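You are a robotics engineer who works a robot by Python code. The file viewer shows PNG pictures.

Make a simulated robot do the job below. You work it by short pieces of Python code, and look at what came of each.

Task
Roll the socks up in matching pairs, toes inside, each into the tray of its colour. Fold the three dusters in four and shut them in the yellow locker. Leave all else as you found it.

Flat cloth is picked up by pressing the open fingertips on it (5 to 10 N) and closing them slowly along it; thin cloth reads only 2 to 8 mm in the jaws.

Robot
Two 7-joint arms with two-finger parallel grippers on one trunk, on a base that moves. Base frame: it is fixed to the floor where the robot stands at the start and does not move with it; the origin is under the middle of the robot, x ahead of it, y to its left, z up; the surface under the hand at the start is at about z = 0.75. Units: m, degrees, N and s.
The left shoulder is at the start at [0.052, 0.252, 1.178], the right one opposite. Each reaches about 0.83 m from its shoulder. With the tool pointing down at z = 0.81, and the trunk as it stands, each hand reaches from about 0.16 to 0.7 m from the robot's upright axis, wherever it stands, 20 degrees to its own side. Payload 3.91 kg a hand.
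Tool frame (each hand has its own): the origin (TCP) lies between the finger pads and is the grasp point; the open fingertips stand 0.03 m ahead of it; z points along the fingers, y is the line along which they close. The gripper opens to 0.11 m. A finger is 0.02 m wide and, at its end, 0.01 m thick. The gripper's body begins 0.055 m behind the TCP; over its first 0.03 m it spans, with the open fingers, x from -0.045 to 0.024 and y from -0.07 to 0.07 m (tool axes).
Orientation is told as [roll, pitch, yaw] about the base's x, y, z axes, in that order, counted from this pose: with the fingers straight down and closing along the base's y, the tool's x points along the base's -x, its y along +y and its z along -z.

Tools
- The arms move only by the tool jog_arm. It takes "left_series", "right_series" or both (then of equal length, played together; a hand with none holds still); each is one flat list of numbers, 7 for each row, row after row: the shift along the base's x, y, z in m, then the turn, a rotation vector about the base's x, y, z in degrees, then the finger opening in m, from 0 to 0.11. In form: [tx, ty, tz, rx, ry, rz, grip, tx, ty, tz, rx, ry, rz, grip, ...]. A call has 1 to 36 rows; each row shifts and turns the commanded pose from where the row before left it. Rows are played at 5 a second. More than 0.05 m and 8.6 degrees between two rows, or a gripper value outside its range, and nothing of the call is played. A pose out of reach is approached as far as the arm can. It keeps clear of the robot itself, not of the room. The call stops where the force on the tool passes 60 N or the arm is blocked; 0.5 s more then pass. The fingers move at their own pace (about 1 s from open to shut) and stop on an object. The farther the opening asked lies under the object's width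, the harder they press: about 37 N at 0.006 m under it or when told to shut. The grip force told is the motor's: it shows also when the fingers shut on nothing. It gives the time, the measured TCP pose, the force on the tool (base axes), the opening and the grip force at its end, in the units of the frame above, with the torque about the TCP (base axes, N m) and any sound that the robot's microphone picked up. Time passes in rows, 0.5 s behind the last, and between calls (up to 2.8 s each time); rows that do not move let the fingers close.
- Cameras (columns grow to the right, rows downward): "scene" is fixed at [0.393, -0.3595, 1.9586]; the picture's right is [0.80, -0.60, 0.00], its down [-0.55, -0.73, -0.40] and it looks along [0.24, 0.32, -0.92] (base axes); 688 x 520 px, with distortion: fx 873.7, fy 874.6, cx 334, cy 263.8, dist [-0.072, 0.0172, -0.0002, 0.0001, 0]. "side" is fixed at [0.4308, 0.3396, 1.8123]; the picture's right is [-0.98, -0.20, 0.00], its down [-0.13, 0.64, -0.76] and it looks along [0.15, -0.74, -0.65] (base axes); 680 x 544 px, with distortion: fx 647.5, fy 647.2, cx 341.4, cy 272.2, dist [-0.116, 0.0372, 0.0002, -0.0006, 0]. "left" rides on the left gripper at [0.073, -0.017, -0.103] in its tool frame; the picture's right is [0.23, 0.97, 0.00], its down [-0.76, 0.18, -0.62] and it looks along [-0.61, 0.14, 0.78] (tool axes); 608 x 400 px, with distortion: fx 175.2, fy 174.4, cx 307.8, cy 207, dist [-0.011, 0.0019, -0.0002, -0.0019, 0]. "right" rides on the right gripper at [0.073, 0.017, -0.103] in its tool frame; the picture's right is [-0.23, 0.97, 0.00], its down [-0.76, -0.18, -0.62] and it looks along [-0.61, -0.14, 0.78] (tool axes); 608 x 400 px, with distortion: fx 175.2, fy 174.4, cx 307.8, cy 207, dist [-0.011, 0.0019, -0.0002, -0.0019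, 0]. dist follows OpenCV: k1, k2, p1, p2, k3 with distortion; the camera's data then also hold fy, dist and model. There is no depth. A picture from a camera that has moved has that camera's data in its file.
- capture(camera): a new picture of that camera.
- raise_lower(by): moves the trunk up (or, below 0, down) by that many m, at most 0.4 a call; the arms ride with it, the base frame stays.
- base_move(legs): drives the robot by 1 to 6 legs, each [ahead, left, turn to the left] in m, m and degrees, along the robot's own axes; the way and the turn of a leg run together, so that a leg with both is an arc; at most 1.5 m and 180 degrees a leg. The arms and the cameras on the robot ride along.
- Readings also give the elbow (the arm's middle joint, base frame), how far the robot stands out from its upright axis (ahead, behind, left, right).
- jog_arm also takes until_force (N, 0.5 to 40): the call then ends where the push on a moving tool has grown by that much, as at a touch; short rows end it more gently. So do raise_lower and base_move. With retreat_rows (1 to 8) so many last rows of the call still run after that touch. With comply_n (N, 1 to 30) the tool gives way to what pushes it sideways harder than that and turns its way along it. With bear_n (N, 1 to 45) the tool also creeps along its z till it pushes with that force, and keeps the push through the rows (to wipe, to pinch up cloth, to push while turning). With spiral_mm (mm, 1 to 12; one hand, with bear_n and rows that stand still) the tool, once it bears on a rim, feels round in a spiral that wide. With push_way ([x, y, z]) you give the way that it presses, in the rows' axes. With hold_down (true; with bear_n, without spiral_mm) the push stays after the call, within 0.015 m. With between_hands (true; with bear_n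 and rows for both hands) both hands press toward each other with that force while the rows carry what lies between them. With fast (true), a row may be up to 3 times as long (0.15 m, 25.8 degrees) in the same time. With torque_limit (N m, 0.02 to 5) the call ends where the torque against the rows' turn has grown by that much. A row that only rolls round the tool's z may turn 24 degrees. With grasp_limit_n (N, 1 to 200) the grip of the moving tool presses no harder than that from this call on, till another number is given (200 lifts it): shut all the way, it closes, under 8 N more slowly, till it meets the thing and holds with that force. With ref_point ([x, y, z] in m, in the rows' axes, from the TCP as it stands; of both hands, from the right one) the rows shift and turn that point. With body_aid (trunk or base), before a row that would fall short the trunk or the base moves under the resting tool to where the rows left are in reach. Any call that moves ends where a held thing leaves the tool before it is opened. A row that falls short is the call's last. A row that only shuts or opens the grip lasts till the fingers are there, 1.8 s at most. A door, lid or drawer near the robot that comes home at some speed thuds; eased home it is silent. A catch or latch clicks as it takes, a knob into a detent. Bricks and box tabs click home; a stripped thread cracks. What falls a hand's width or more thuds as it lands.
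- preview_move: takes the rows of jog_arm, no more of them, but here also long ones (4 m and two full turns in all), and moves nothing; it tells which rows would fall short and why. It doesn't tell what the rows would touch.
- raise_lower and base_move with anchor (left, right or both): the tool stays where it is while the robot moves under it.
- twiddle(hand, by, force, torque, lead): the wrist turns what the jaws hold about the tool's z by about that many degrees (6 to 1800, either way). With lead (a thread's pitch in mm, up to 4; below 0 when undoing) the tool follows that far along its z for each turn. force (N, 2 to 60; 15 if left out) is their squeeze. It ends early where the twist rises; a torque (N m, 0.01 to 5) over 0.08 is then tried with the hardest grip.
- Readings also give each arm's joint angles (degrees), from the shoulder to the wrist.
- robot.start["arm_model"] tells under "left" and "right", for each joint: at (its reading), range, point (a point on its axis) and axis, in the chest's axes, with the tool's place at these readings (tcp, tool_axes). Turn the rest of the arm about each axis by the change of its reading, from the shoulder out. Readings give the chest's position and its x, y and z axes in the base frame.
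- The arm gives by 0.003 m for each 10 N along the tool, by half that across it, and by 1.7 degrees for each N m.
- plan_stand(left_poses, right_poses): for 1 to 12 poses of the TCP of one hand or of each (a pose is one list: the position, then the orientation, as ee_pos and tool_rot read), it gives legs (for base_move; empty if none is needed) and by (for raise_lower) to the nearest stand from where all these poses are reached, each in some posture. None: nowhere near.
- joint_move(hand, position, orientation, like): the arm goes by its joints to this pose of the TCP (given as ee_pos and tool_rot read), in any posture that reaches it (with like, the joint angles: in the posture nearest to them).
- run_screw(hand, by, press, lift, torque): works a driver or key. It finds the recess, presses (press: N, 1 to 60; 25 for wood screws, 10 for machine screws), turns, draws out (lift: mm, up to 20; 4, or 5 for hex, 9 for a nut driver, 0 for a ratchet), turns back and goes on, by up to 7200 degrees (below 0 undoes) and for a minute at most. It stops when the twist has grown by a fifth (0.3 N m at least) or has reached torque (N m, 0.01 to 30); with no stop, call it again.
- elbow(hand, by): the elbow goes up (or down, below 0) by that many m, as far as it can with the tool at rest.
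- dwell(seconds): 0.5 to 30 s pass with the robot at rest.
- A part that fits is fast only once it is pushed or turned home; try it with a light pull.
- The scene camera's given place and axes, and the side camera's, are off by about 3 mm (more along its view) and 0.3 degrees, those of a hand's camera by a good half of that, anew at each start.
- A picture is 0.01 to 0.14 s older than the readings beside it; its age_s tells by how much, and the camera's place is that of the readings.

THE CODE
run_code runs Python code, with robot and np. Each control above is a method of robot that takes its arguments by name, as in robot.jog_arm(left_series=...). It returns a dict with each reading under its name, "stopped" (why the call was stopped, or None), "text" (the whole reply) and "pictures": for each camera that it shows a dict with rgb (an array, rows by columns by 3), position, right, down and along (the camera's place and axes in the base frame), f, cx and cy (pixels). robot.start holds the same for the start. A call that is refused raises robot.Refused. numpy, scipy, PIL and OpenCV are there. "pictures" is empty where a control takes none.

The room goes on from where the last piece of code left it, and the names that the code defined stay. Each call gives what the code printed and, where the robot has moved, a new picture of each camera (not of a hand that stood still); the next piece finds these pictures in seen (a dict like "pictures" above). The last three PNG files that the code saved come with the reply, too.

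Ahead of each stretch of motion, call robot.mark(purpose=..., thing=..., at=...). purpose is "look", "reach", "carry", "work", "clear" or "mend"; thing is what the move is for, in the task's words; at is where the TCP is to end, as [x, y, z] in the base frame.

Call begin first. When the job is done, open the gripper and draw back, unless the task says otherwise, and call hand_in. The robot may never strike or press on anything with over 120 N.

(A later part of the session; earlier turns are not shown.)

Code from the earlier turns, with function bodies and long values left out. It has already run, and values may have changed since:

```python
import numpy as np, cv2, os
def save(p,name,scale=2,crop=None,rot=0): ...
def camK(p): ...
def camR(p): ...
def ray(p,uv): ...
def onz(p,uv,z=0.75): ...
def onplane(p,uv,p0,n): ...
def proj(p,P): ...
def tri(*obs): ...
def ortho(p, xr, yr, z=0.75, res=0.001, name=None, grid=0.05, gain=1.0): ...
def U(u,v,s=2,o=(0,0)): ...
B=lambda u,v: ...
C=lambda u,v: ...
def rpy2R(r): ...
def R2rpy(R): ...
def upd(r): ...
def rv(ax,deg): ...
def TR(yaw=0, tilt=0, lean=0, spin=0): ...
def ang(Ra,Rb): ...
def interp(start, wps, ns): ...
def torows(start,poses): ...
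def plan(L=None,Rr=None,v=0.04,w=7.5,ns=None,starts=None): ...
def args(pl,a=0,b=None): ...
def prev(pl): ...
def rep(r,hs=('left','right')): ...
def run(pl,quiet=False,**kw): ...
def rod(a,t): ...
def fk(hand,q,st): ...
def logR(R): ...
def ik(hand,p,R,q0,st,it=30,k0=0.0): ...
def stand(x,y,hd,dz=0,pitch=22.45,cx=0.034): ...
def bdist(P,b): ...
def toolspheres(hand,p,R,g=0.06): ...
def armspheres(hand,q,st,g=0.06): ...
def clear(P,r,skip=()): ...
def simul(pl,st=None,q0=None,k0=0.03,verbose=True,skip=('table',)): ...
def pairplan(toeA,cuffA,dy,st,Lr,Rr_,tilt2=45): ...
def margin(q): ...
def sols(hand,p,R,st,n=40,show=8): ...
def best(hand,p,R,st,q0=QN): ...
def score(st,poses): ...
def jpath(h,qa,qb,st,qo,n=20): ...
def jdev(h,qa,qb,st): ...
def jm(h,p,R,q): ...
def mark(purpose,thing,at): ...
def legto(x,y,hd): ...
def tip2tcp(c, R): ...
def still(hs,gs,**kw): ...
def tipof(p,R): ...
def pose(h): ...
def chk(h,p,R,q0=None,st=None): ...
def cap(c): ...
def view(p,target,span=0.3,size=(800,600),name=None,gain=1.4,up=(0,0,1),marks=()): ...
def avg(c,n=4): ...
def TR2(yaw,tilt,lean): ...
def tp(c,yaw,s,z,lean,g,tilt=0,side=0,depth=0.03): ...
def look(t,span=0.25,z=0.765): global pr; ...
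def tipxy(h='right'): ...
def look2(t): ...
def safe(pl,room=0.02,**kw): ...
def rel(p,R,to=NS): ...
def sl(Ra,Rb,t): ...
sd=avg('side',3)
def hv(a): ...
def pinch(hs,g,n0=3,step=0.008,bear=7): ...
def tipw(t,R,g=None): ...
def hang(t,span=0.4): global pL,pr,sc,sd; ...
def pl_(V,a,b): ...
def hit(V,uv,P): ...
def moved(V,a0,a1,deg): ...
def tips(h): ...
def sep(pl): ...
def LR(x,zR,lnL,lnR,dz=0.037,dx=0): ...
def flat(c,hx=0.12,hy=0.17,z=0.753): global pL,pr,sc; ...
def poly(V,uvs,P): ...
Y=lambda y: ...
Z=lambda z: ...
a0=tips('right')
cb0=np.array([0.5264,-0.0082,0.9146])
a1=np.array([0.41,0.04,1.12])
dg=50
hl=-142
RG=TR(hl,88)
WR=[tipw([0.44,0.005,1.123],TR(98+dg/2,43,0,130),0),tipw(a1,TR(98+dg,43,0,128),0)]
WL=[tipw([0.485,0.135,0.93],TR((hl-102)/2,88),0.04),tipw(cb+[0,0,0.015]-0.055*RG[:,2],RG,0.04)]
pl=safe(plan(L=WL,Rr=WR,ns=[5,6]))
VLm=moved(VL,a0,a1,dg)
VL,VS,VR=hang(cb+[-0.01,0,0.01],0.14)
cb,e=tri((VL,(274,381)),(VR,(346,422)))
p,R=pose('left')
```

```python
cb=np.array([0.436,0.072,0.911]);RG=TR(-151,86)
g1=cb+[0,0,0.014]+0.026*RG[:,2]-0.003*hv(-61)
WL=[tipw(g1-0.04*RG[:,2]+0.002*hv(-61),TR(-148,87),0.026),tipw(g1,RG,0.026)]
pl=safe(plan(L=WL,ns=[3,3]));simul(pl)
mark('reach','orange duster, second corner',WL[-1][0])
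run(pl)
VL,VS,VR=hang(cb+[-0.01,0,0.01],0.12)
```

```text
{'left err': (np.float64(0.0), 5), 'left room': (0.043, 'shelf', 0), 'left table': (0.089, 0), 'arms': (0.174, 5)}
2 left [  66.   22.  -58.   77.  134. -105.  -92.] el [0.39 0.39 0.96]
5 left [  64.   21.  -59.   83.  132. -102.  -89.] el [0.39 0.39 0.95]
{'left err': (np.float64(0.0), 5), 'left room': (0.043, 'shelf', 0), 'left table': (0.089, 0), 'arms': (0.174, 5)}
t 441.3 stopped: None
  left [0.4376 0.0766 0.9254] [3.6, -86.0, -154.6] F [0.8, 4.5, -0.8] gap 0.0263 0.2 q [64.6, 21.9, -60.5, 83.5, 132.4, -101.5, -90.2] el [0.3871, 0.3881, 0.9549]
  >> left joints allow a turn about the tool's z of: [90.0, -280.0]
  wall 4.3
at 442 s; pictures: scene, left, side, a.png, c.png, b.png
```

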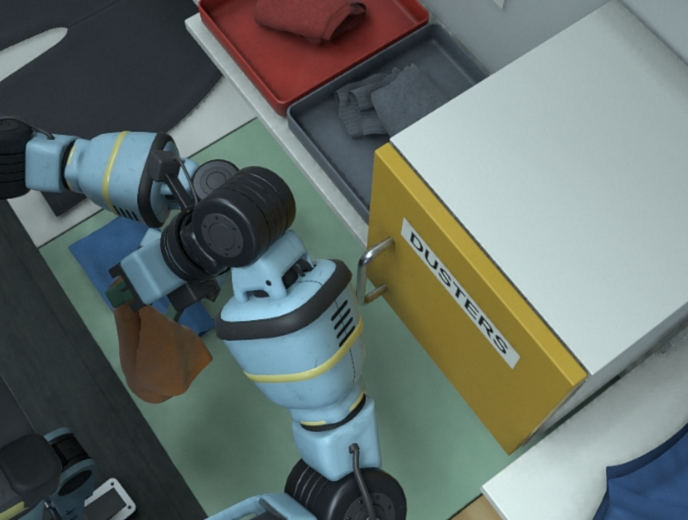

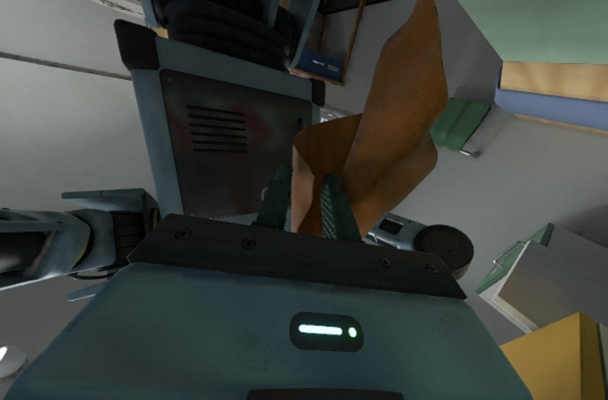

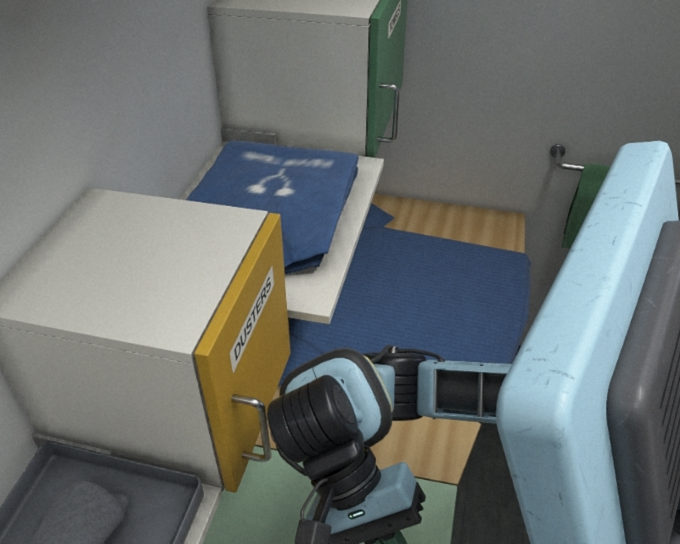

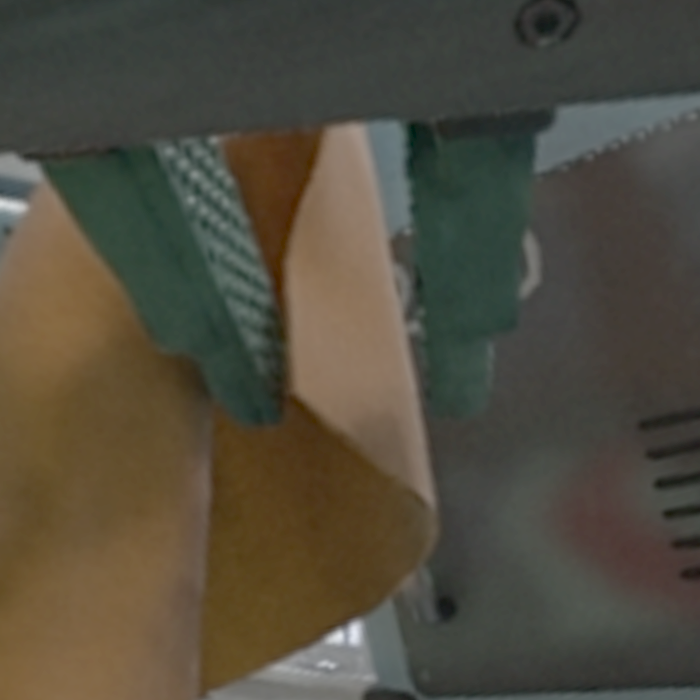

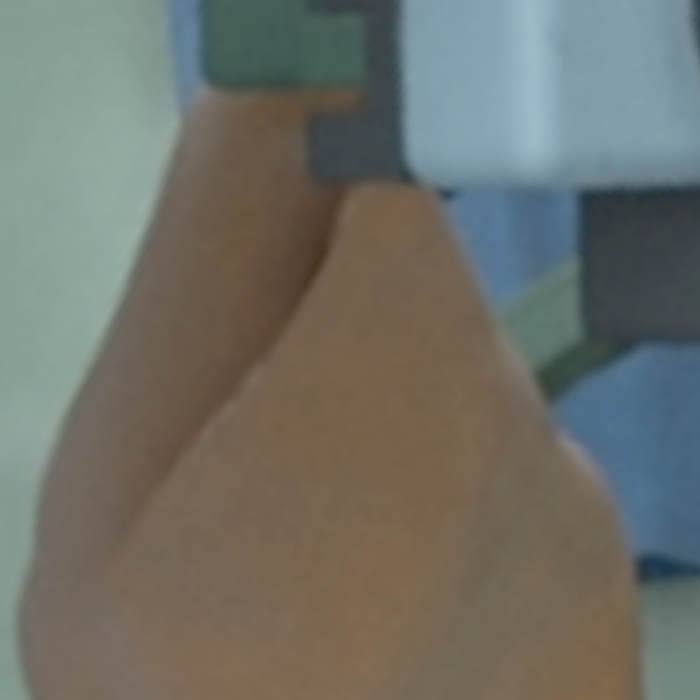

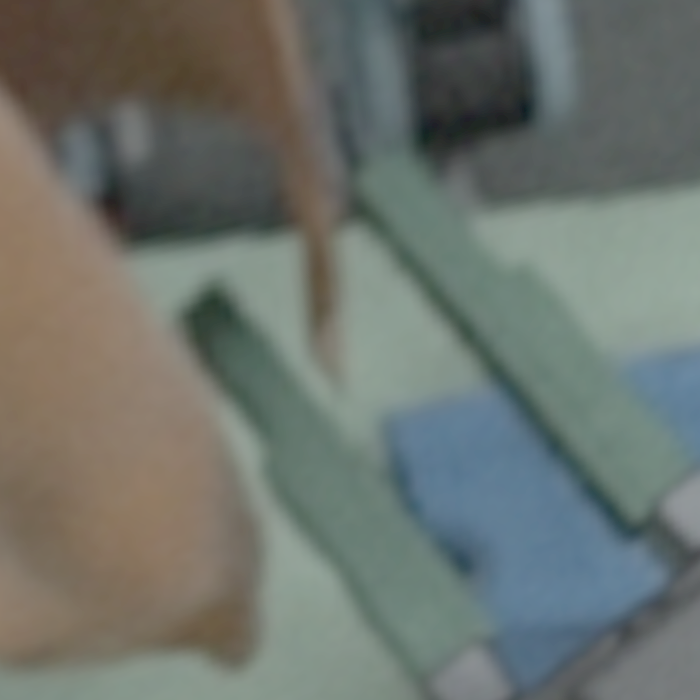

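```python
p,R=pose('left')
run(plan(L=[(p+0.004*R[:,2],R,0.016),(None,None,0.008),(None,None,0),(None,None,0)],ns=[1,1,1,1]))
print(tips('left'),tips('right'),np.linalg.norm(tips('left')-tips('right')))
WR=[tipw([0.43,-0.02,1.10],TR(126,46,0,134),0),tipw([0.47,-0.10,1.06],TR(100,52,0,142),0),tipw([0.505,-0.16,1.015],TR(80,56,0,150),0)]
WL=[tipw([0.435,0.065,0.935],TR(-130,74),0),tipw([0.47,0.055,0.96],TR(-108,50),0),tipw([0.505,0.035,1.005],TR(-90,22),0)]
pl=plan(L=WL,Rr=WR,w=8.3); print(pl['ns']); simul(pl);print(sep(pl))
```

```text
t 453.0 stopped: None
  left [0.4343 0.0749 0.9248] [3.3, -86.0, -154.3] F [1.1, 4.1, -0.6] gap 0.002 18.5 q [64.3, 21.9, -60.5, 84.2, 132.2, -101.1, -89.9] el [0.3858, 0.388, 0.9532]
  >> left joints allow a turn about the tool's z of: [90.0, -280.0]
  wall 25.6
[0.40812715 0.06038735 0.92271078] [0.41021906 0.03981197 1.12016039] 0.19852978028352652
[3, 4, 4]
2 left [ 62.  33. -54. 101. 123. -82. -78.] el [0.36 0.45 0.97]
2 right [  81.   27.  -36.  119.  114. -100. -169.] el [ 0.43 -0.35  1.04]
6 left [ 73.  39. -57. 119.  98. -69. -41.] el [0.38 0.48 1.02]
6 right [  55.   32.   -9.  126.  103. -103. -171.] el [ 0.34 -0.39  0.96]
10 left [ 96.  25. -67. 117.  85. -88.  -2.] el [0.47 0.41 1.11]
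10 right [  39.   27.   10.  127.   90. -104. -171.] el [ 0.27 -0.37  0.91]
{'left err': (np.float64(0.0), 10), 'left room': (0.05, 'shelf', 1), 'left table': (0.103, 0), 'right err': (np.float64(0.07), 10), 'right room': (0.033, 'rshelf', 8), 'right table': (0.105, 9), 'arms': (0.17, 0)}
[0.193, 0.189, 0.186, 0.184, 0.183, 0.183, 0.184, 0.187, 0.189, 0.192, 0.195]
at 453 s; pictures: scene, left, side
```

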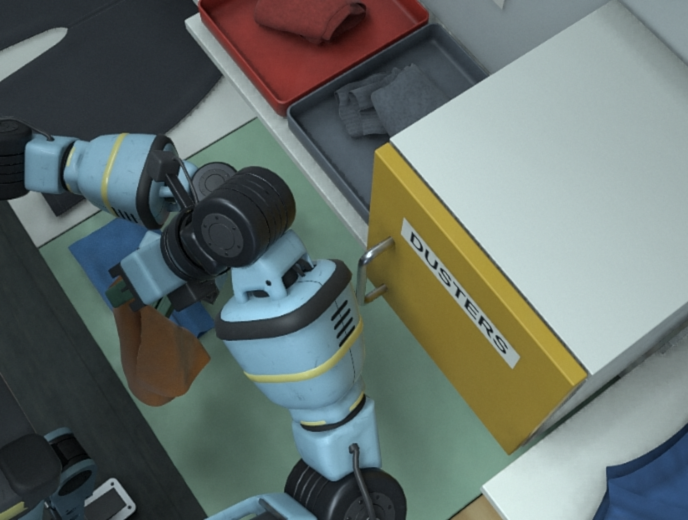

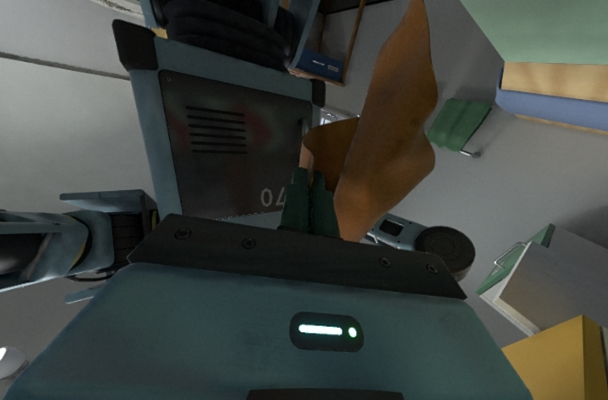

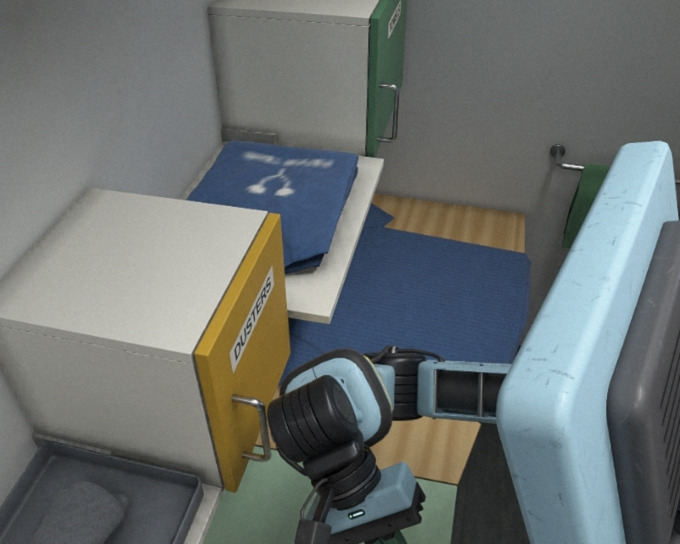

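```python
WR=[tipw([0.43,-0.02,1.10],TR(126,45,0,126),0),tipw([0.47,-0.10,1.06],TR(100,50,0,126),0),tipw([0.515,-0.158,1.02],TR(76,54,0,130),0)]
WL=[tipw([0.435,0.065,0.935],TR(-130,74),0),tipw([0.47,0.055,0.96],TR(-108,50),0),tipw([0.515,0.037,1.005],TR(-90,22),0)]
pl=plan(L=WL,Rr=WR,ns=[4,5,5]); print(pl['ns']); simul(pl);print(sep(pl))
```

```text
[4, 5, 5]
3 left [ 61.  33. -53. 101. 123. -82. -78.] el [0.36 0.45 0.97]
3 right [  82.   29.  -38.  120.  115.  -99. -161.] el [ 0.43 -0.36  1.05]
8 left [ 72.  38. -56. 119.  97. -70. -41.] el [0.38 0.48 1.01]
8 right [  63.   48.  -23.  126.  109.  -87. -160.] el [ 0.33 -0.45  1.02]
13 left [ 96.  25. -67. 115.  85. -89.  -4.] el [0.47 0.41 1.1 ]
13 right [  40.   56.   -8.  129.   99.  -73. -162.] el [ 0.25 -0.49  1.01]
{'left err': (np.float64(0.0), 13), 'left room': (0.051, 'shelf', 1), 'left table': (0.099, 0), 'right err': (np.float64(0.0), 13), 'right room': (0.034, 'handle', 0), 'right table': (0.209, 9), 'arms': (0.17, 1)}
[0.195, 0.192, 0.188, 0.186, 0.184, 0.183, 0.183, 0.183, 0.184, 0.186, 0.188, 0.191, 0.193, 0.196]
at 453 s; pictures: none, as the robot has not moved
```

```python
pl=safe(pl)
mark('work','orange duster, spreading',WL[-1][0])
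run(pl)
for i in range(4): cap('scene')
VL,VS,VR=hang([0.51,-0.06,0.90],0.36)
```

```text
{'left err': (np.float64(0.0), 13), 'left room': (0.051, 'shelf', 1), 'left table': (0.099, 0), 'right err': (np.float64(0.0), 13), 'right room': (0.034, 'handle', 0), 'right table': (0.209, 9), 'arms': (0.17, 1)}
t 456.3 stopped: None
  left [0.5148 0.0478 1.0333] [0.2, -21.8, -89.7] F [-0.4, 0.2, -0.1] gap 0.002 17.7 q [98.1, 25.9, -69.1, 115.6, 85.5, -86.6, -3.1] el [0.466, 0.4091, 1.1151]
  right [ 0.5098 -0.1811  1.0377] [-46.6, 31.4, -167.6] F [2.1, -0.4, 1.5] gap 0.002 37.2 q [41.8, 60.3, -11.9, 128.3, 101.5, -68.1, -162.5] el [0.246, -0.5018, 1.0298]
  >> left joints allow a turn about the tool's z of: [160.0, -180.0]
  >> right joints allow a turn about the tool's z of: [340.0, -10.0]
  wall 13.8
at 457 s; pictures: scene, right, left, side, a.png, c.png, b.png
```

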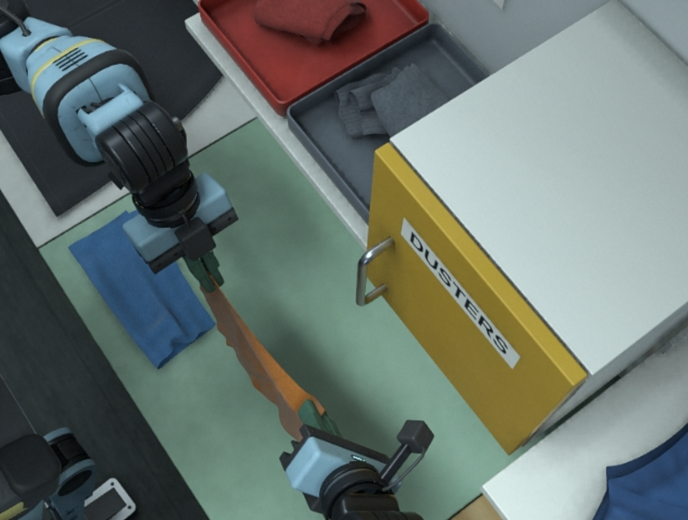

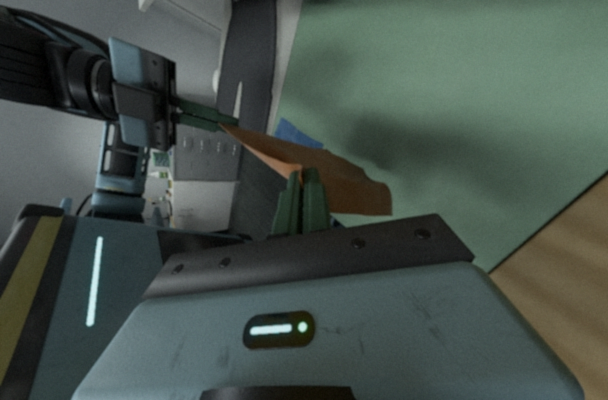

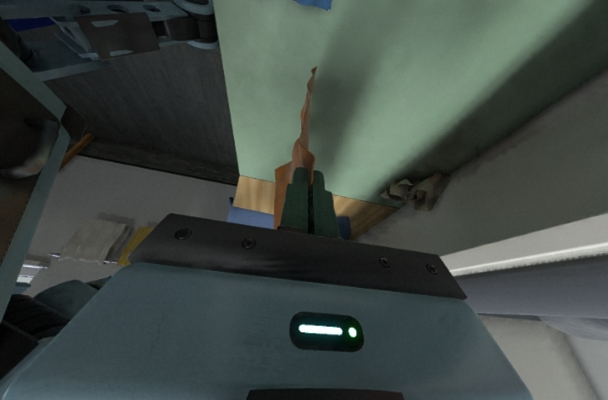

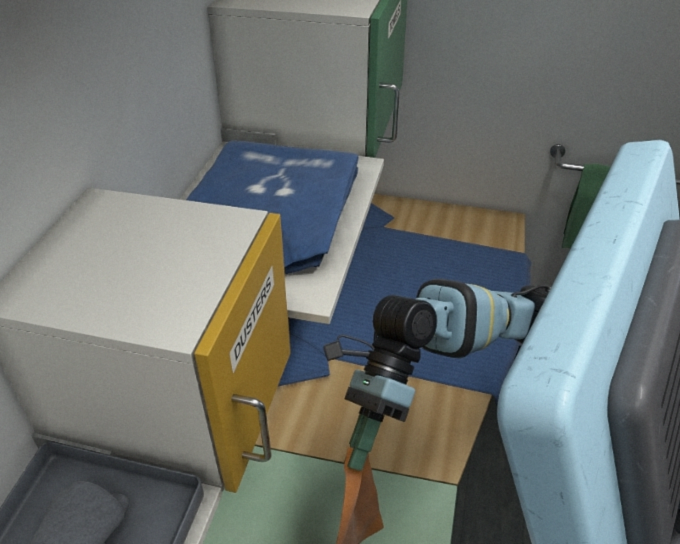

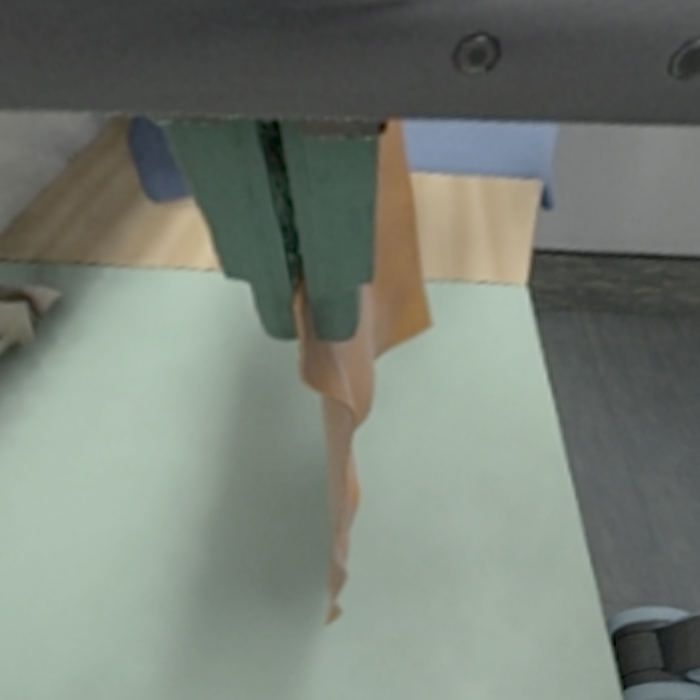

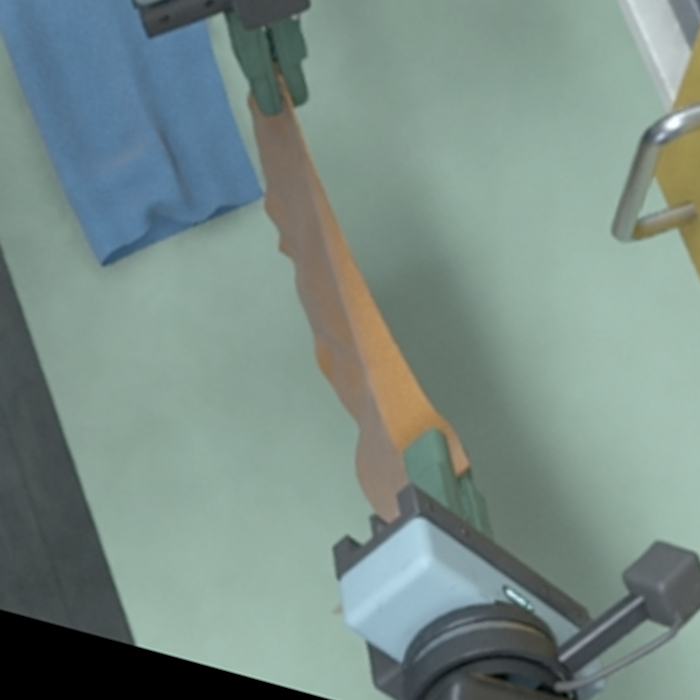

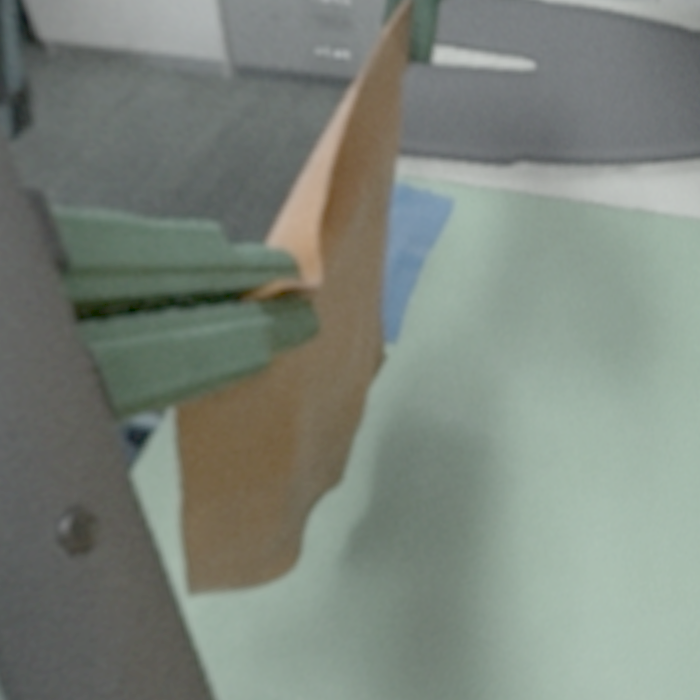

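```python
print('RB',tri((VL,(432,325)),(VR,(190,593)),(VS,(333,610))))
print('LB',tri((VL,(330,622)),(VR,(385,350))))
print('bend',tri((VL,(375,358)),(VR,(297,565))))
print(tips('left'),tips('right'))
V8=view(sd,[0.5,-0.15,0.9],0.25,size=(700,600),gain=1.8,name='a.png')
```

```text
RB (array([ 0.4562, -0.1709,  0.8246]), [0.0004, 0.0015, 0.0015])
LB (array([0.5138, 0.0362, 0.798 ]), [0.0006, 0.0006])
bend (array([ 0.4991, -0.1422,  0.8149]), [0.0021, 0.0021])
[0.51496305 0.03665973 1.00544559] [ 0.51560821 -0.15750512  1.02010608]
at 457 s; pictures: a.png
```

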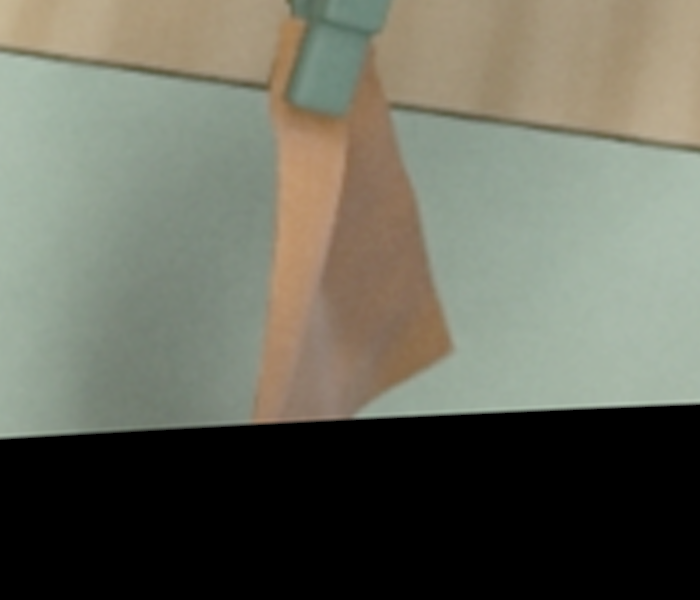

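```python
yL,yR=0.037,-0.158
def LR(x,z,lnL,Rr): return tipw([x,yL,z],TR2(-90,22,-lnL),0),tipw([x,yR,z+0.003],Rr,0)
seq=[LR(0.545,0.968,0,TR(78,54,0,130)),LR(0.535,0.945,1,TR(82,54,0,128)),LR(0.495,0.933,4,TR(86,53,0,126)),LR(0.442,0.89,9,TR(88,50,0,124)),LR(0.388,0.846,14,TR(90,47,0,122))]
WL=[s[0] for s in seq];WR=[s[1] for s in seq]
pl=plan(L=WL,Rr=WR,ns=[3,2,3,4,4]); simul(pl); print(sep(pl))
```

```text
2 left [ 96.  26. -72. 109.  83. -83. -10.] el [0.46 0.41 1.1 ]
2 right [  41.   53.  -15.  120.   97.  -71. -171.] el [ 0.26 -0.48  0.99]
4 left [ 93.  27. -74. 111.  81. -81. -10.] el [0.46 0.41 1.09]
4 right [  37.   45.   -9.  118.   94.  -80. -171.] el [ 0.25 -0.45  0.96]
7 left [ 91.  28. -75. 116.  81. -81.  -4.] el [0.45 0.42 1.08]
7 right [  30.   41.   -2.  123.   93.  -88. -171.] el [ 0.22 -0.43  0.93]
11 left [ 85.  29. -79. 121.  78. -78.  -0.] el [0.44 0.42 1.05]
11 right [  17.   44.   -1.  129.   90.  -82. -171.] el [ 0.17 -0.45  0.94]
15 left [ 79.  30. -83. 125.  73. -75.   3.] el [0.42 0.43 1.02]
15 right [   5.   59.   -8.  134.   89.  -64. -171.] el [ 0.14 -0.5   1.  ]
{'left err': (np.float64(0.0), 15), 'left room': (0.06, 'shelf', 2), 'left table': (0.153, 15), 'right err': (np.float64(0.049), 15), 'right room': (0.01, 'rshelf', 2), 'right table': (0.105, 15), 'arms': (0.202, 13)}
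[0.195, 0.195, 0.195, 0.195, 0.195, 0.195, 0.195, 0.195, 0.195, 0.195, 0.195, 0.195, 0.195, 0.195, 0.195, 0.195]
at 457 s; pictures: none, as the robot has not moved
```

```python
seq=[LR(0.535,0.968,0,TR(74,53,0,128)),LR(0.528,0.945,1,TR(76,52,0,124)),LR(0.492,0.933,4,TR(80,50,0,118)),LR(0.442,0.89,9,TR(84,46,0,110)),LR(0.39,0.846,14,TR(88,43,0,102))]
WL=[s[0] for s in seq];WR=[s[1] for s in seq]
pl=plan(L=WL,Rr=WR,ns=[3,2,3,4,4]); simul(pl)
r=robot.preview_move(**args(pl,0,36));print(r['text'][:500])
```

```text
2 left [ 95.  26. -72. 112.  83. -83.  -8.] el [0.46 0.41 1.1 ]
2 right [  39.   57.  -15.  124.   95.  -66. -164.] el [ 0.24 -0.49  1.01]
4 left [ 93.  27. -74. 112.  81. -81.  -8.] el [0.46 0.41 1.09]
4 right [  36.   56.  -16.  123.   94.  -66. -164.] el [ 0.24 -0.49  1.  ]
7 left [ 91.  28. -75. 117.  81. -81.  -4.] el [0.45 0.42 1.08]
7 right [  31.   59.  -14.  128.   95.  -66. -160.] el [ 0.22 -0.5   1.01]
11 left [ 86.  29. -79. 121.  78. -78.  -0.] el [0.44 0.42 1.05]
11 right [  21.   63.  -15.  133.   91.  -62. -156.] el [ 0.19 -0.51  1.02]
15 left [ 79.  29. -83. 124.  74. -75.   3.] el [0.42 0.43 1.02]
15 right [  11.   68.  -18.  136.   86.  -56. -152.] el [ 0.16 -0.52  1.04]
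{'left err': (np.float64(0.0), 15), 'left room': (0.07, 'shelf', 2), 'left table': (0.153, 15), 'right err': (np.float64(0.0), 15), 'right room': (0.031, 'rshelf', 1), 'right table': (0.115, 15), 'arms': (0.199, 15)}
every row is in reach
at 458 s; pictures: scene, side
```

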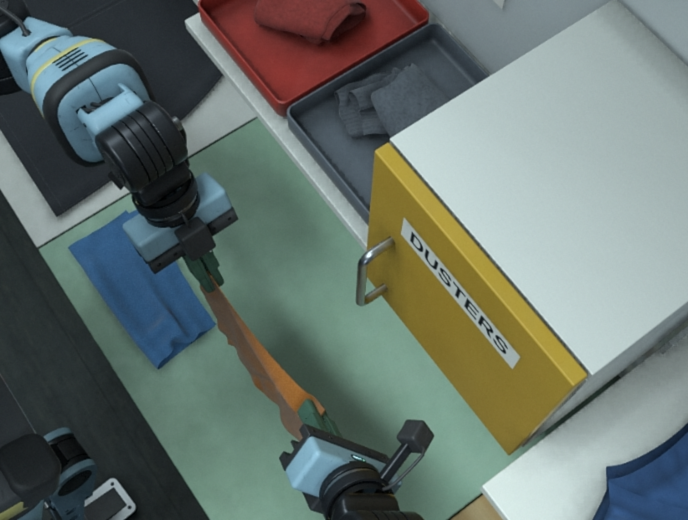

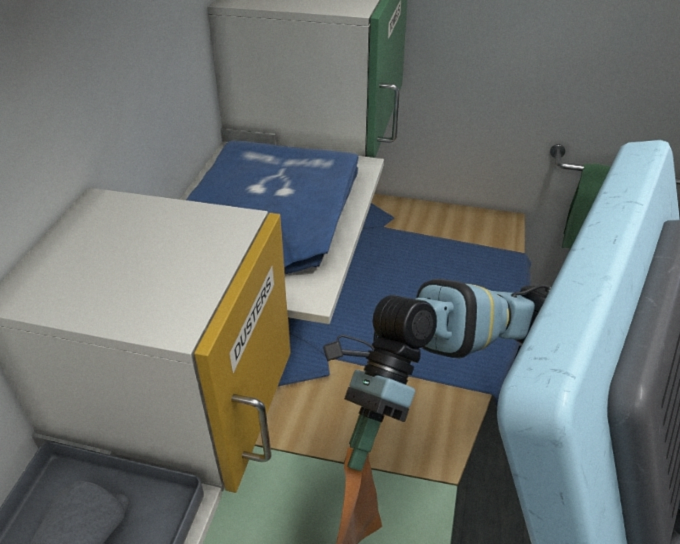

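```python
pl=safe(plan(L=WL[:3],Rr=WR[:3],ns=[3,2,3]))
mark('work','orange duster, first fold',WR[-1][0])
run(pl)
pL=avg('left',3);pr=avg('right',3);sc=avg('scene',2);sd=avg('side',2)
VL=view(pL,[0.5,-0.08,0.77],0.25,size=(700,600),gain=1.8,name='a.png');VR=view(pr,[0.5,-0.10,0.77],0.3,size=(700,600),gain=2,name='b.png');VD=view(sd,[0.5,-0.17,0.8],0.25,size=(700,600),gain=1.8,name='c.png')
```

```text
{'left err': (np.float64(0.0), 7), 'left room': (0.07, 'shelf', 2), 'left table': (0.252, 7), 'right err': (np.float64(0.0), 7), 'right room': (0.031, 'rshelf', 1), 'right table': (0.185, 7), 'arms': (0.202, 7)}
t 460.5 stopped: None
  left [0.4936 0.0488 0.9603] [-4.4, -22.1, -88.7] F [0.3, 0.4, -0.1] gap 0.002 18.8 q [89.5, 27.5, -73.2, 116.8, 80.4, -82.1, -4.7] el [0.4489, 0.4159, 1.0701]
  right [ 0.4871 -0.1802  0.9551] [-46.4, 21.2, -171.0] F [1.9, -0.4, 1.6] gap 0.002 37.4 q [31.6, 60.7, -15.8, 127.9, 96.0, -64.6, -160.6] el [0.2171, -0.502, 1.018]
  >> left joints allow a turn about the tool's z of: [160.0, -180.0]
  >> right joints allow a turn about the tool's z of: [330.0, -10.0]
  wall 7.7
at 461 s; pictures: scene, right, left, side, a.png, b.png, c.png
```

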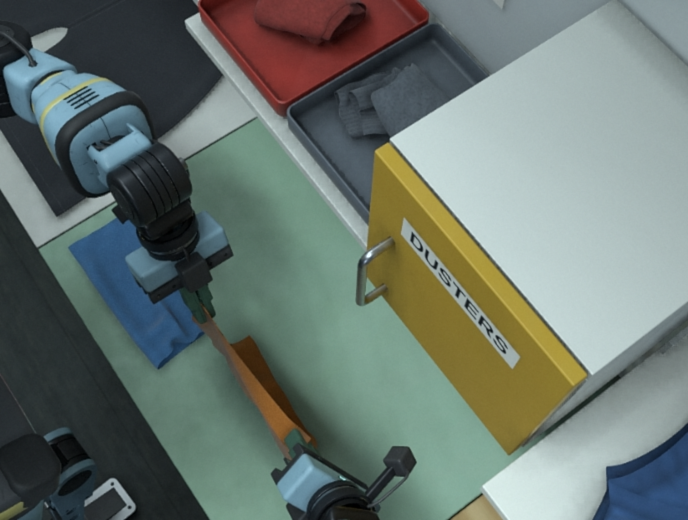

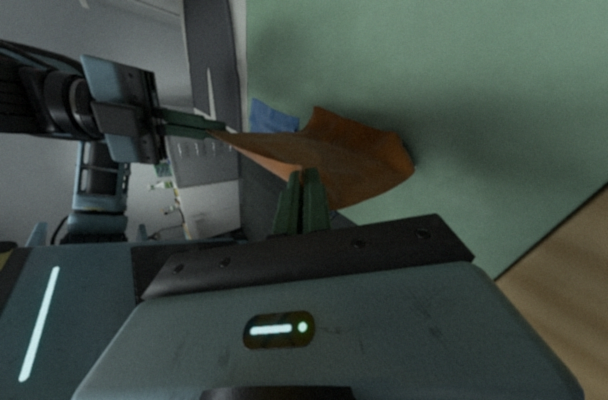

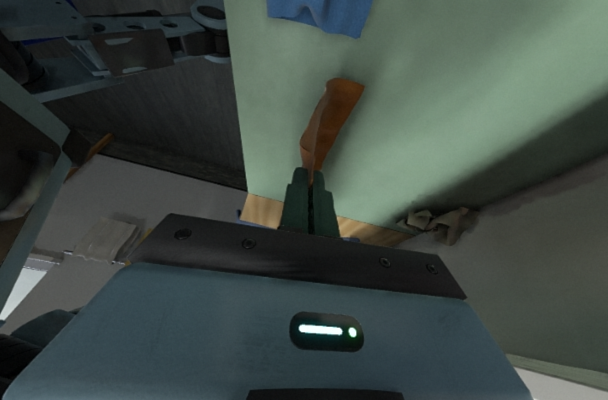

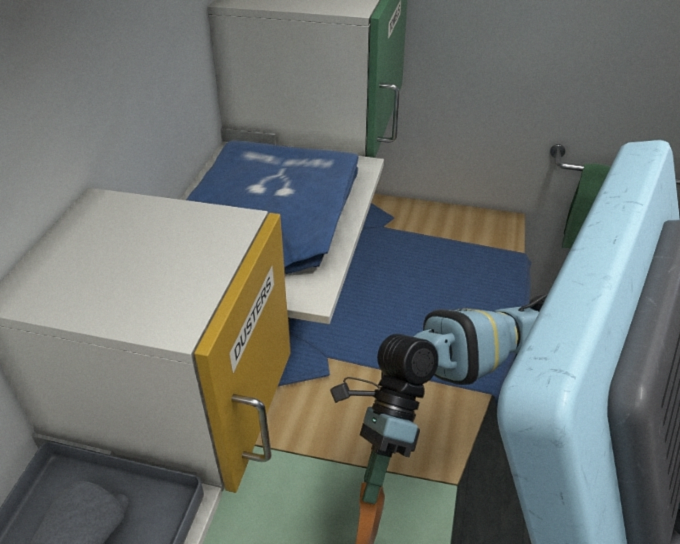

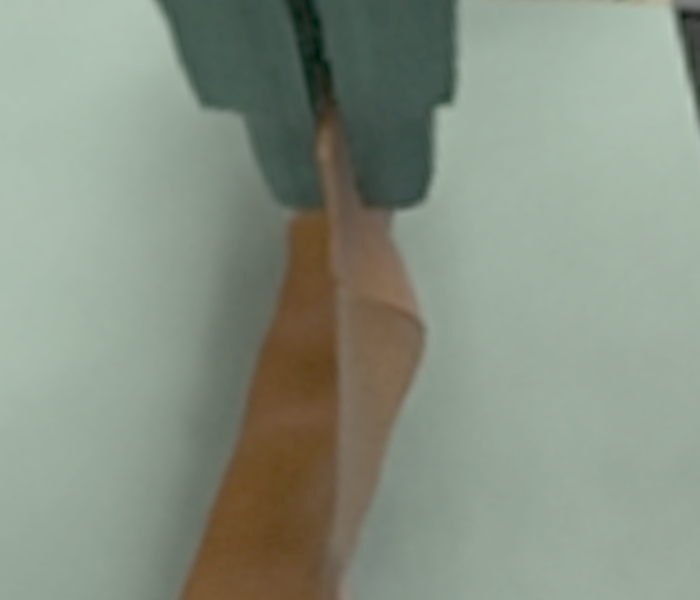

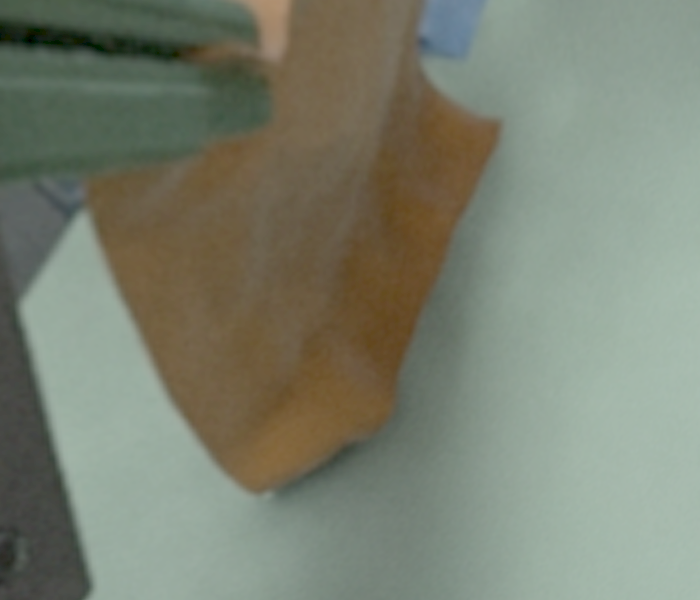

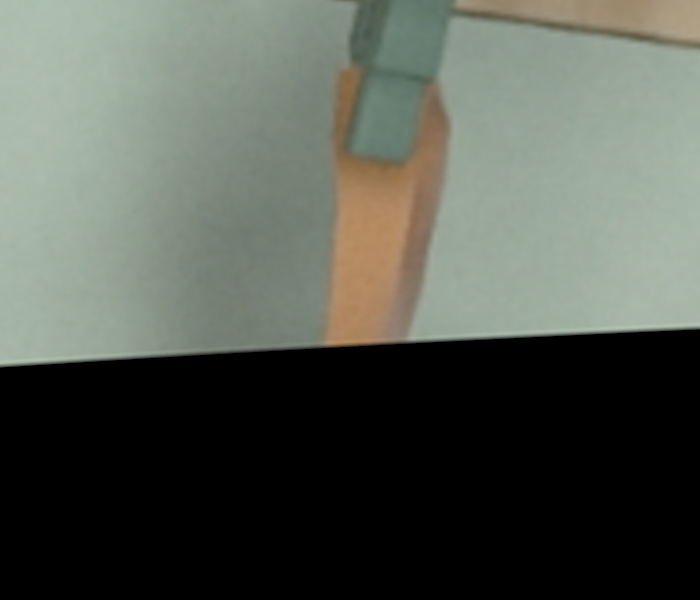

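```python
poly(VR,[(500,122),(440,270),(395,395),(385,425),(345,442),(265,495)],Z(0.753))
pr=avg('right',5)
V9=view(pr,[0.51,-0.15,0.76],0.12,size=(700,600),gain=2.4,name='b.png')
ortho(sc,(0.42,0.60),(-0.22,0.09),z=0.755,res=0.0004,grid=0.02,gain=1.6,name='c.png');print(pr['position'])
```

```text
[[ 0.542  0.041  0.753]
 [ 0.533 -0.062  0.753]
 [ 0.529 -0.13   0.753]
 [ 0.528 -0.144  0.753]
 [ 0.514 -0.156  0.753]
 [ 0.491 -0.185  0.753]] 0.242
[ 0.5468 -0.2583  1.0361]
at 461 s; pictures: b.png, c.png
```

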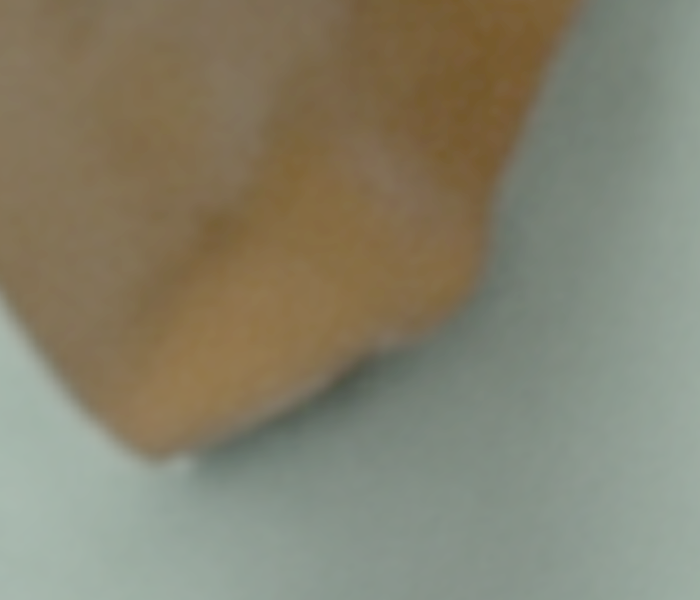

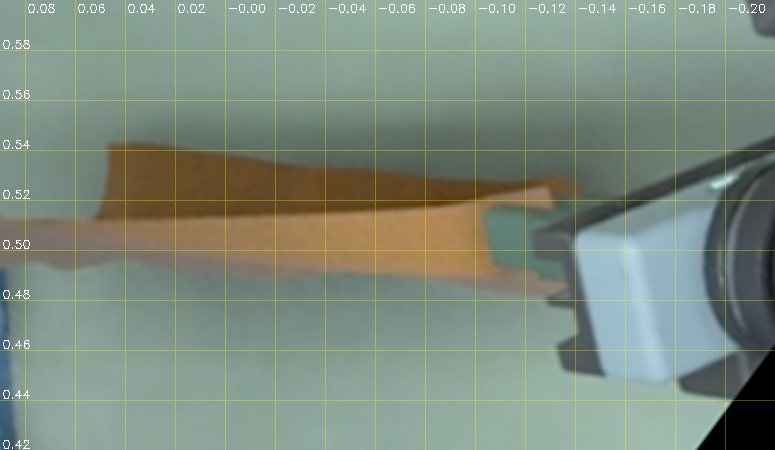

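```python
for hd,tl,sp in((82,78,108),(78,80,112),(86,80,100)):
    seq=[LR(0.505,0.975,2,TR(80,62,0,114)),LR(0.54,0.985,0,TR(hd,tl,0,sp)),LR(0.53,0.945,1,TR(hd,tl,0,sp)),LR(0.492,0.93,4,TR(hd+2,tl-4,0,sp-2)),LR(0.442,0.89,9,TR(86,58,0,104)),LR(0.39,0.846,14,TR(88,45,0,100))]
    WL=[s[0] for s in seq];WR=[s[1] for s in seq]
    pl=plan(Rr=WR,L=WL,ns=[3,3,2,3,4,4]); q=simul(pl,verbose=(sp==108))
```

```text
2 left [ 95.  27. -71. 116.  84. -84.  -4.] el [0.46 0.41 1.1 ]
2 right [  28.   56.   -6.  124.  106.  -65. -163.] el [ 0.21 -0.49  1.  ]
5 left [ 97.  26. -71. 110.  85. -84.  -9.] el [0.46 0.41 1.11]
5 right [  30.   41.   -1.  112.  113.  -73. -169.] el [ 0.22 -0.43  0.93]
7 left [ 93.  27. -74. 112.  81. -81.  -9.] el [0.46 0.41 1.09]
7 right [  26.   30.    6.  110.  105.  -83. -171.] el [ 0.21 -0.38  0.89]
10 left [ 91.  28. -75. 117.  81. -80.  -4.] el [0.45 0.42 1.08]
10 right [  20.   29.    9.  116.  103.  -86. -170.] el [ 0.18 -0.38  0.89]
14 left [ 86.  29. -79. 121.  78. -78.  -0.] el [0.44 0.42 1.05]
14 right [  12.   38.    5.  126.   93.  -83. -163.] el [ 0.14 -0.42  0.92]
18 left [ 79.  29. -83. 124.  74. -75.   3.] el [0.42 0.43 1.02]
18 right [   3.   47.   -1.  135.   82.  -77. -156.] el [ 0.12 -0.46  0.96]
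{'left err': (np.float64(0.0), 18), 'left room': (0.067, 'shelf', 5), 'left table': (0.153, 18), 'right err': (np.float64(0.006), 7), 'right room': (0.035, 'locker', 5), 'right table': (0.111, 18), 'arms': (0.201, 18)}
{'left err': (np.float64(0.0), 18), 'left room': (0.067, 'shelf', 5), 'left table': (0.153, 18), 'right err': (np.float64(0.016), 7), 'right room': (0.046, 'locker', 5), 'right table': (0.105, 8), 'arms': (0.201, 18)}
{'left err': (np.float64(0.0), 18), 'left room': (0.067, 'shelf', 5), 'left table': (0.153, 18), 'right err': (np.float64(0.0), 18), 'right room': (0.031, 'rshelf', 4), 'right table': (0.111, 18), 'arms': (0.201, 18)}
at 461 s; pictures: none, as the robot has not moved
```

```python
def LR(x,z,lnL,Rr,dx=0,dz=0.003,yR_=None): return tipw([x,yL,z],TR2(-90,22,-lnL),0),tipw([x+dx,yR if yR_ is None else yR_,z+dz],Rr,0)
seq=[LR(0.505,0.972,2,TR(83,62,0,108),0.003),LR(0.535,0.982,0,TR(86,80,0,98),0.008)]
pl=safe(plan(L=[s[0] for s in seq],Rr=[s[1] for s in seq],ns=[3,3]));simul(pl)
mark('mend','orange duster, tucked corner',seq[-1][1][0])
run(pl)
for i in range(5): cap('scene')
VL,VS,VR=hang([0.53,-0.08,0.86],0.33)
```

```text
{'left err': (np.float64(0.0), 5), 'left room': (0.071, 'shelf', 5), 'left table': (0.268, 0), 'right err': (np.float64(0.0), 5), 'right room': (0.033, 'rshelf', 3), 'right table': (0.148, 5), 'arms': (0.204, 0)}
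2 left [ 95.  27. -71. 116.  84. -84.  -4.] el [0.46 0.41 1.1 ]
2 right [  31.   55.   -9.  122.  108.  -68. -160.] el [ 0.22 -0.49  0.99]
5 left [ 97.  26. -71. 111.  84. -84.  -8.] el [0.46 0.41 1.11]
5 right [  33.   40.   -4.  107.  117.  -76. -164.] el [ 0.24 -0.43  0.93]
{'left err': (np.float64(0.0), 5), 'left room': (0.071, 'shelf', 5), 'left table': (0.268, 0), 'right err': (np.float64(0.0), 5), 'right room': (0.033, 'rshelf', 3), 'right table': (0.148, 5), 'arms': (0.204, 0)}
t 462.9 stopped: None
  left [0.536  0.048  1.0105] [-0.2, -22.0, -90.0] F [-0.1, -0.9, -0.3] gap 0.002 18.8 q [96.2, 25.7, -70.4, 111.1, 84.0, -84.8, -8.2] el [0.4641, 0.4069, 1.1039]
  right [ 0.5415 -0.1884  0.9908] [-79.9, 7.6, 177.2] F [2.2, -0.4, 2.2] gap 0.002 37.6 q [34.1, 47.7, -10.8, 107.0, 123.9, -69.4, -167.6] el [0.237, -0.458, 0.9631]
  >> left joints allow a turn about the tool's z of: [160.0, -180.0]
  >> right joints allow a turn about the tool's z of: [360.0, -10.0]
  wall 6.7
at 463 s; pictures: scene, right, left, side, a.png, c.png, b.png
```

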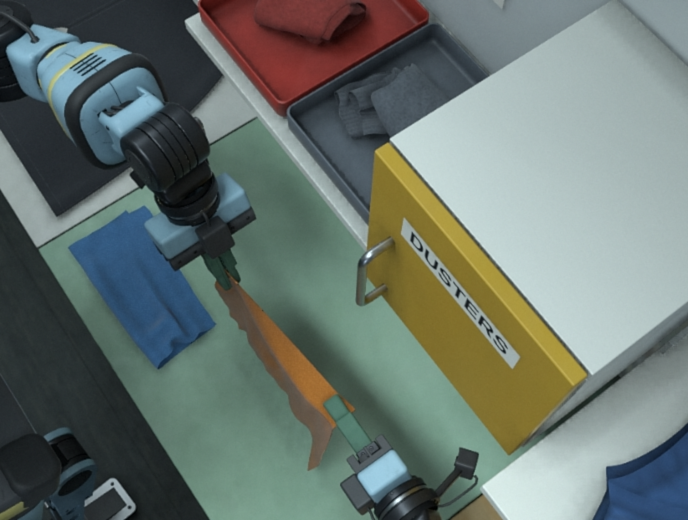

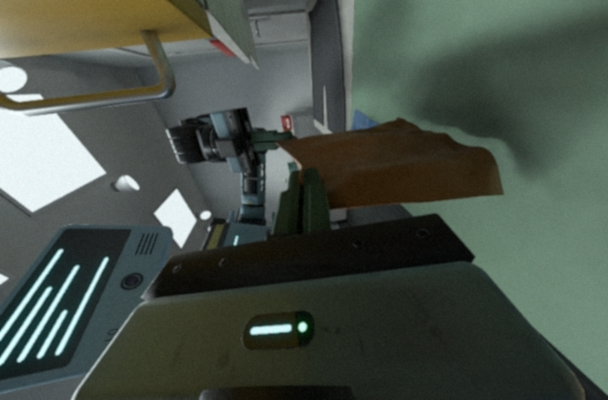

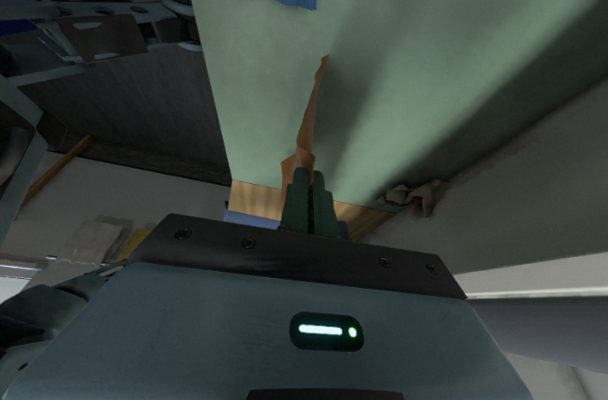

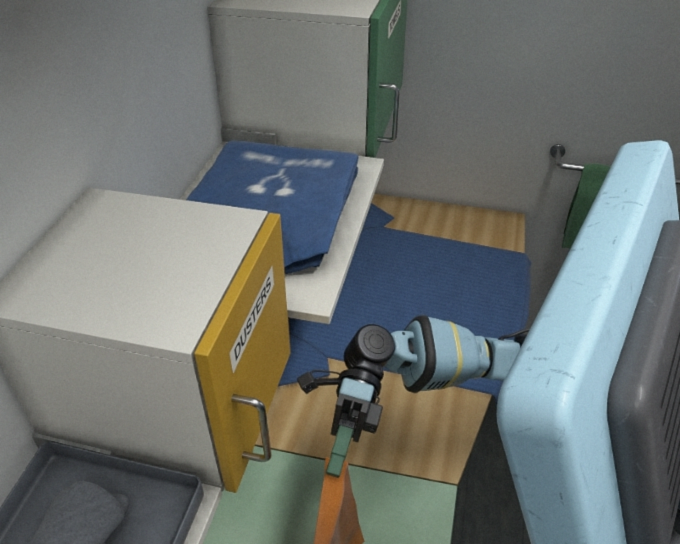

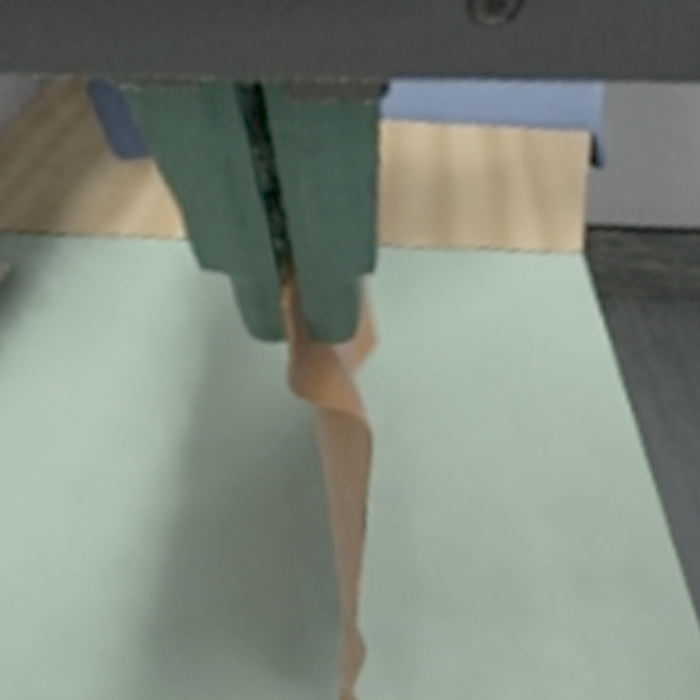

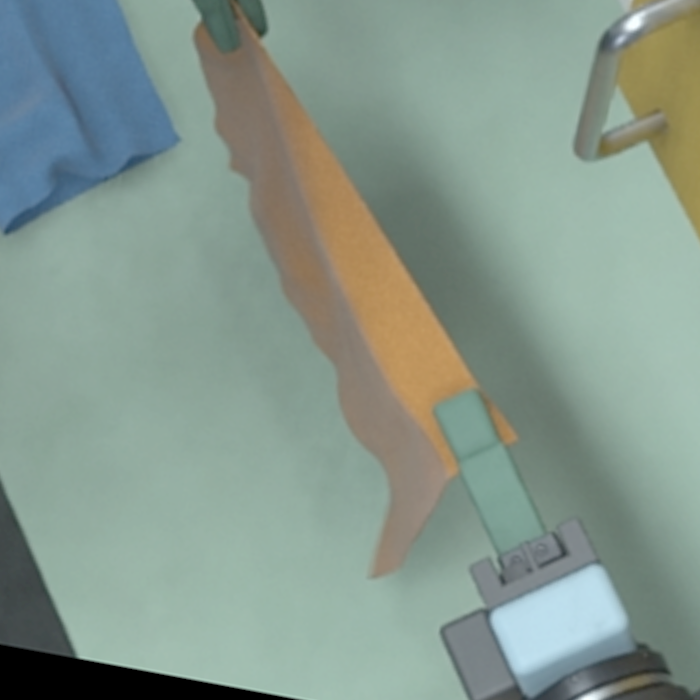

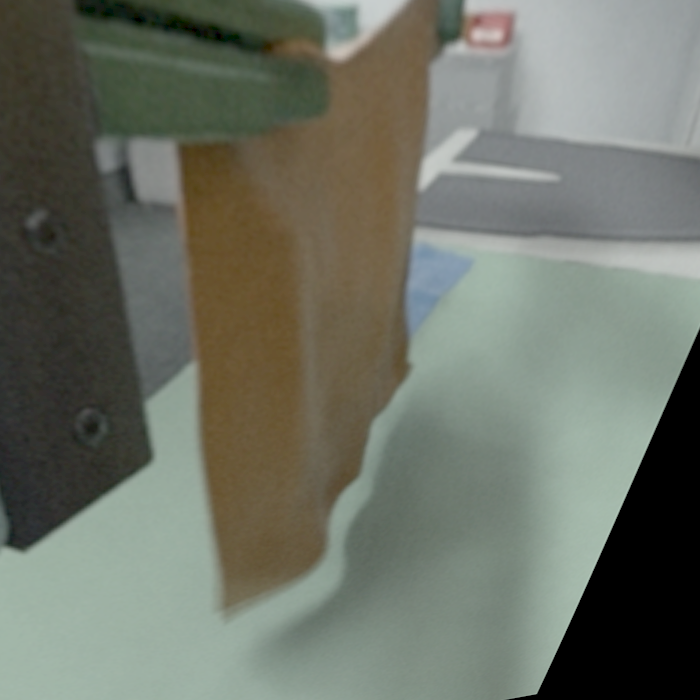

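```python
VL,VS,VR=hang([0.53,-0.08,0.86],0.33)
print('RB',tri((VR,(222,615)),(VS,(372,577))))
print('bend',tri((VR,(325,552)),(VS,(385,470))))
print('LB',tri((VR,(410,365)),(VS,(232,168))))
```

```text
RB (array([ 0.4998, -0.1664,  0.7625]), [0.0006, 0.0006])
bend (array([ 0.5305, -0.1196,  0.7631]), [0.0004, 0.0004])
LB (array([0.5289, 0.0595, 0.7659]), [0.0011, 0.0011])
at 465 s; pictures: a.png, c.png, b.png
```

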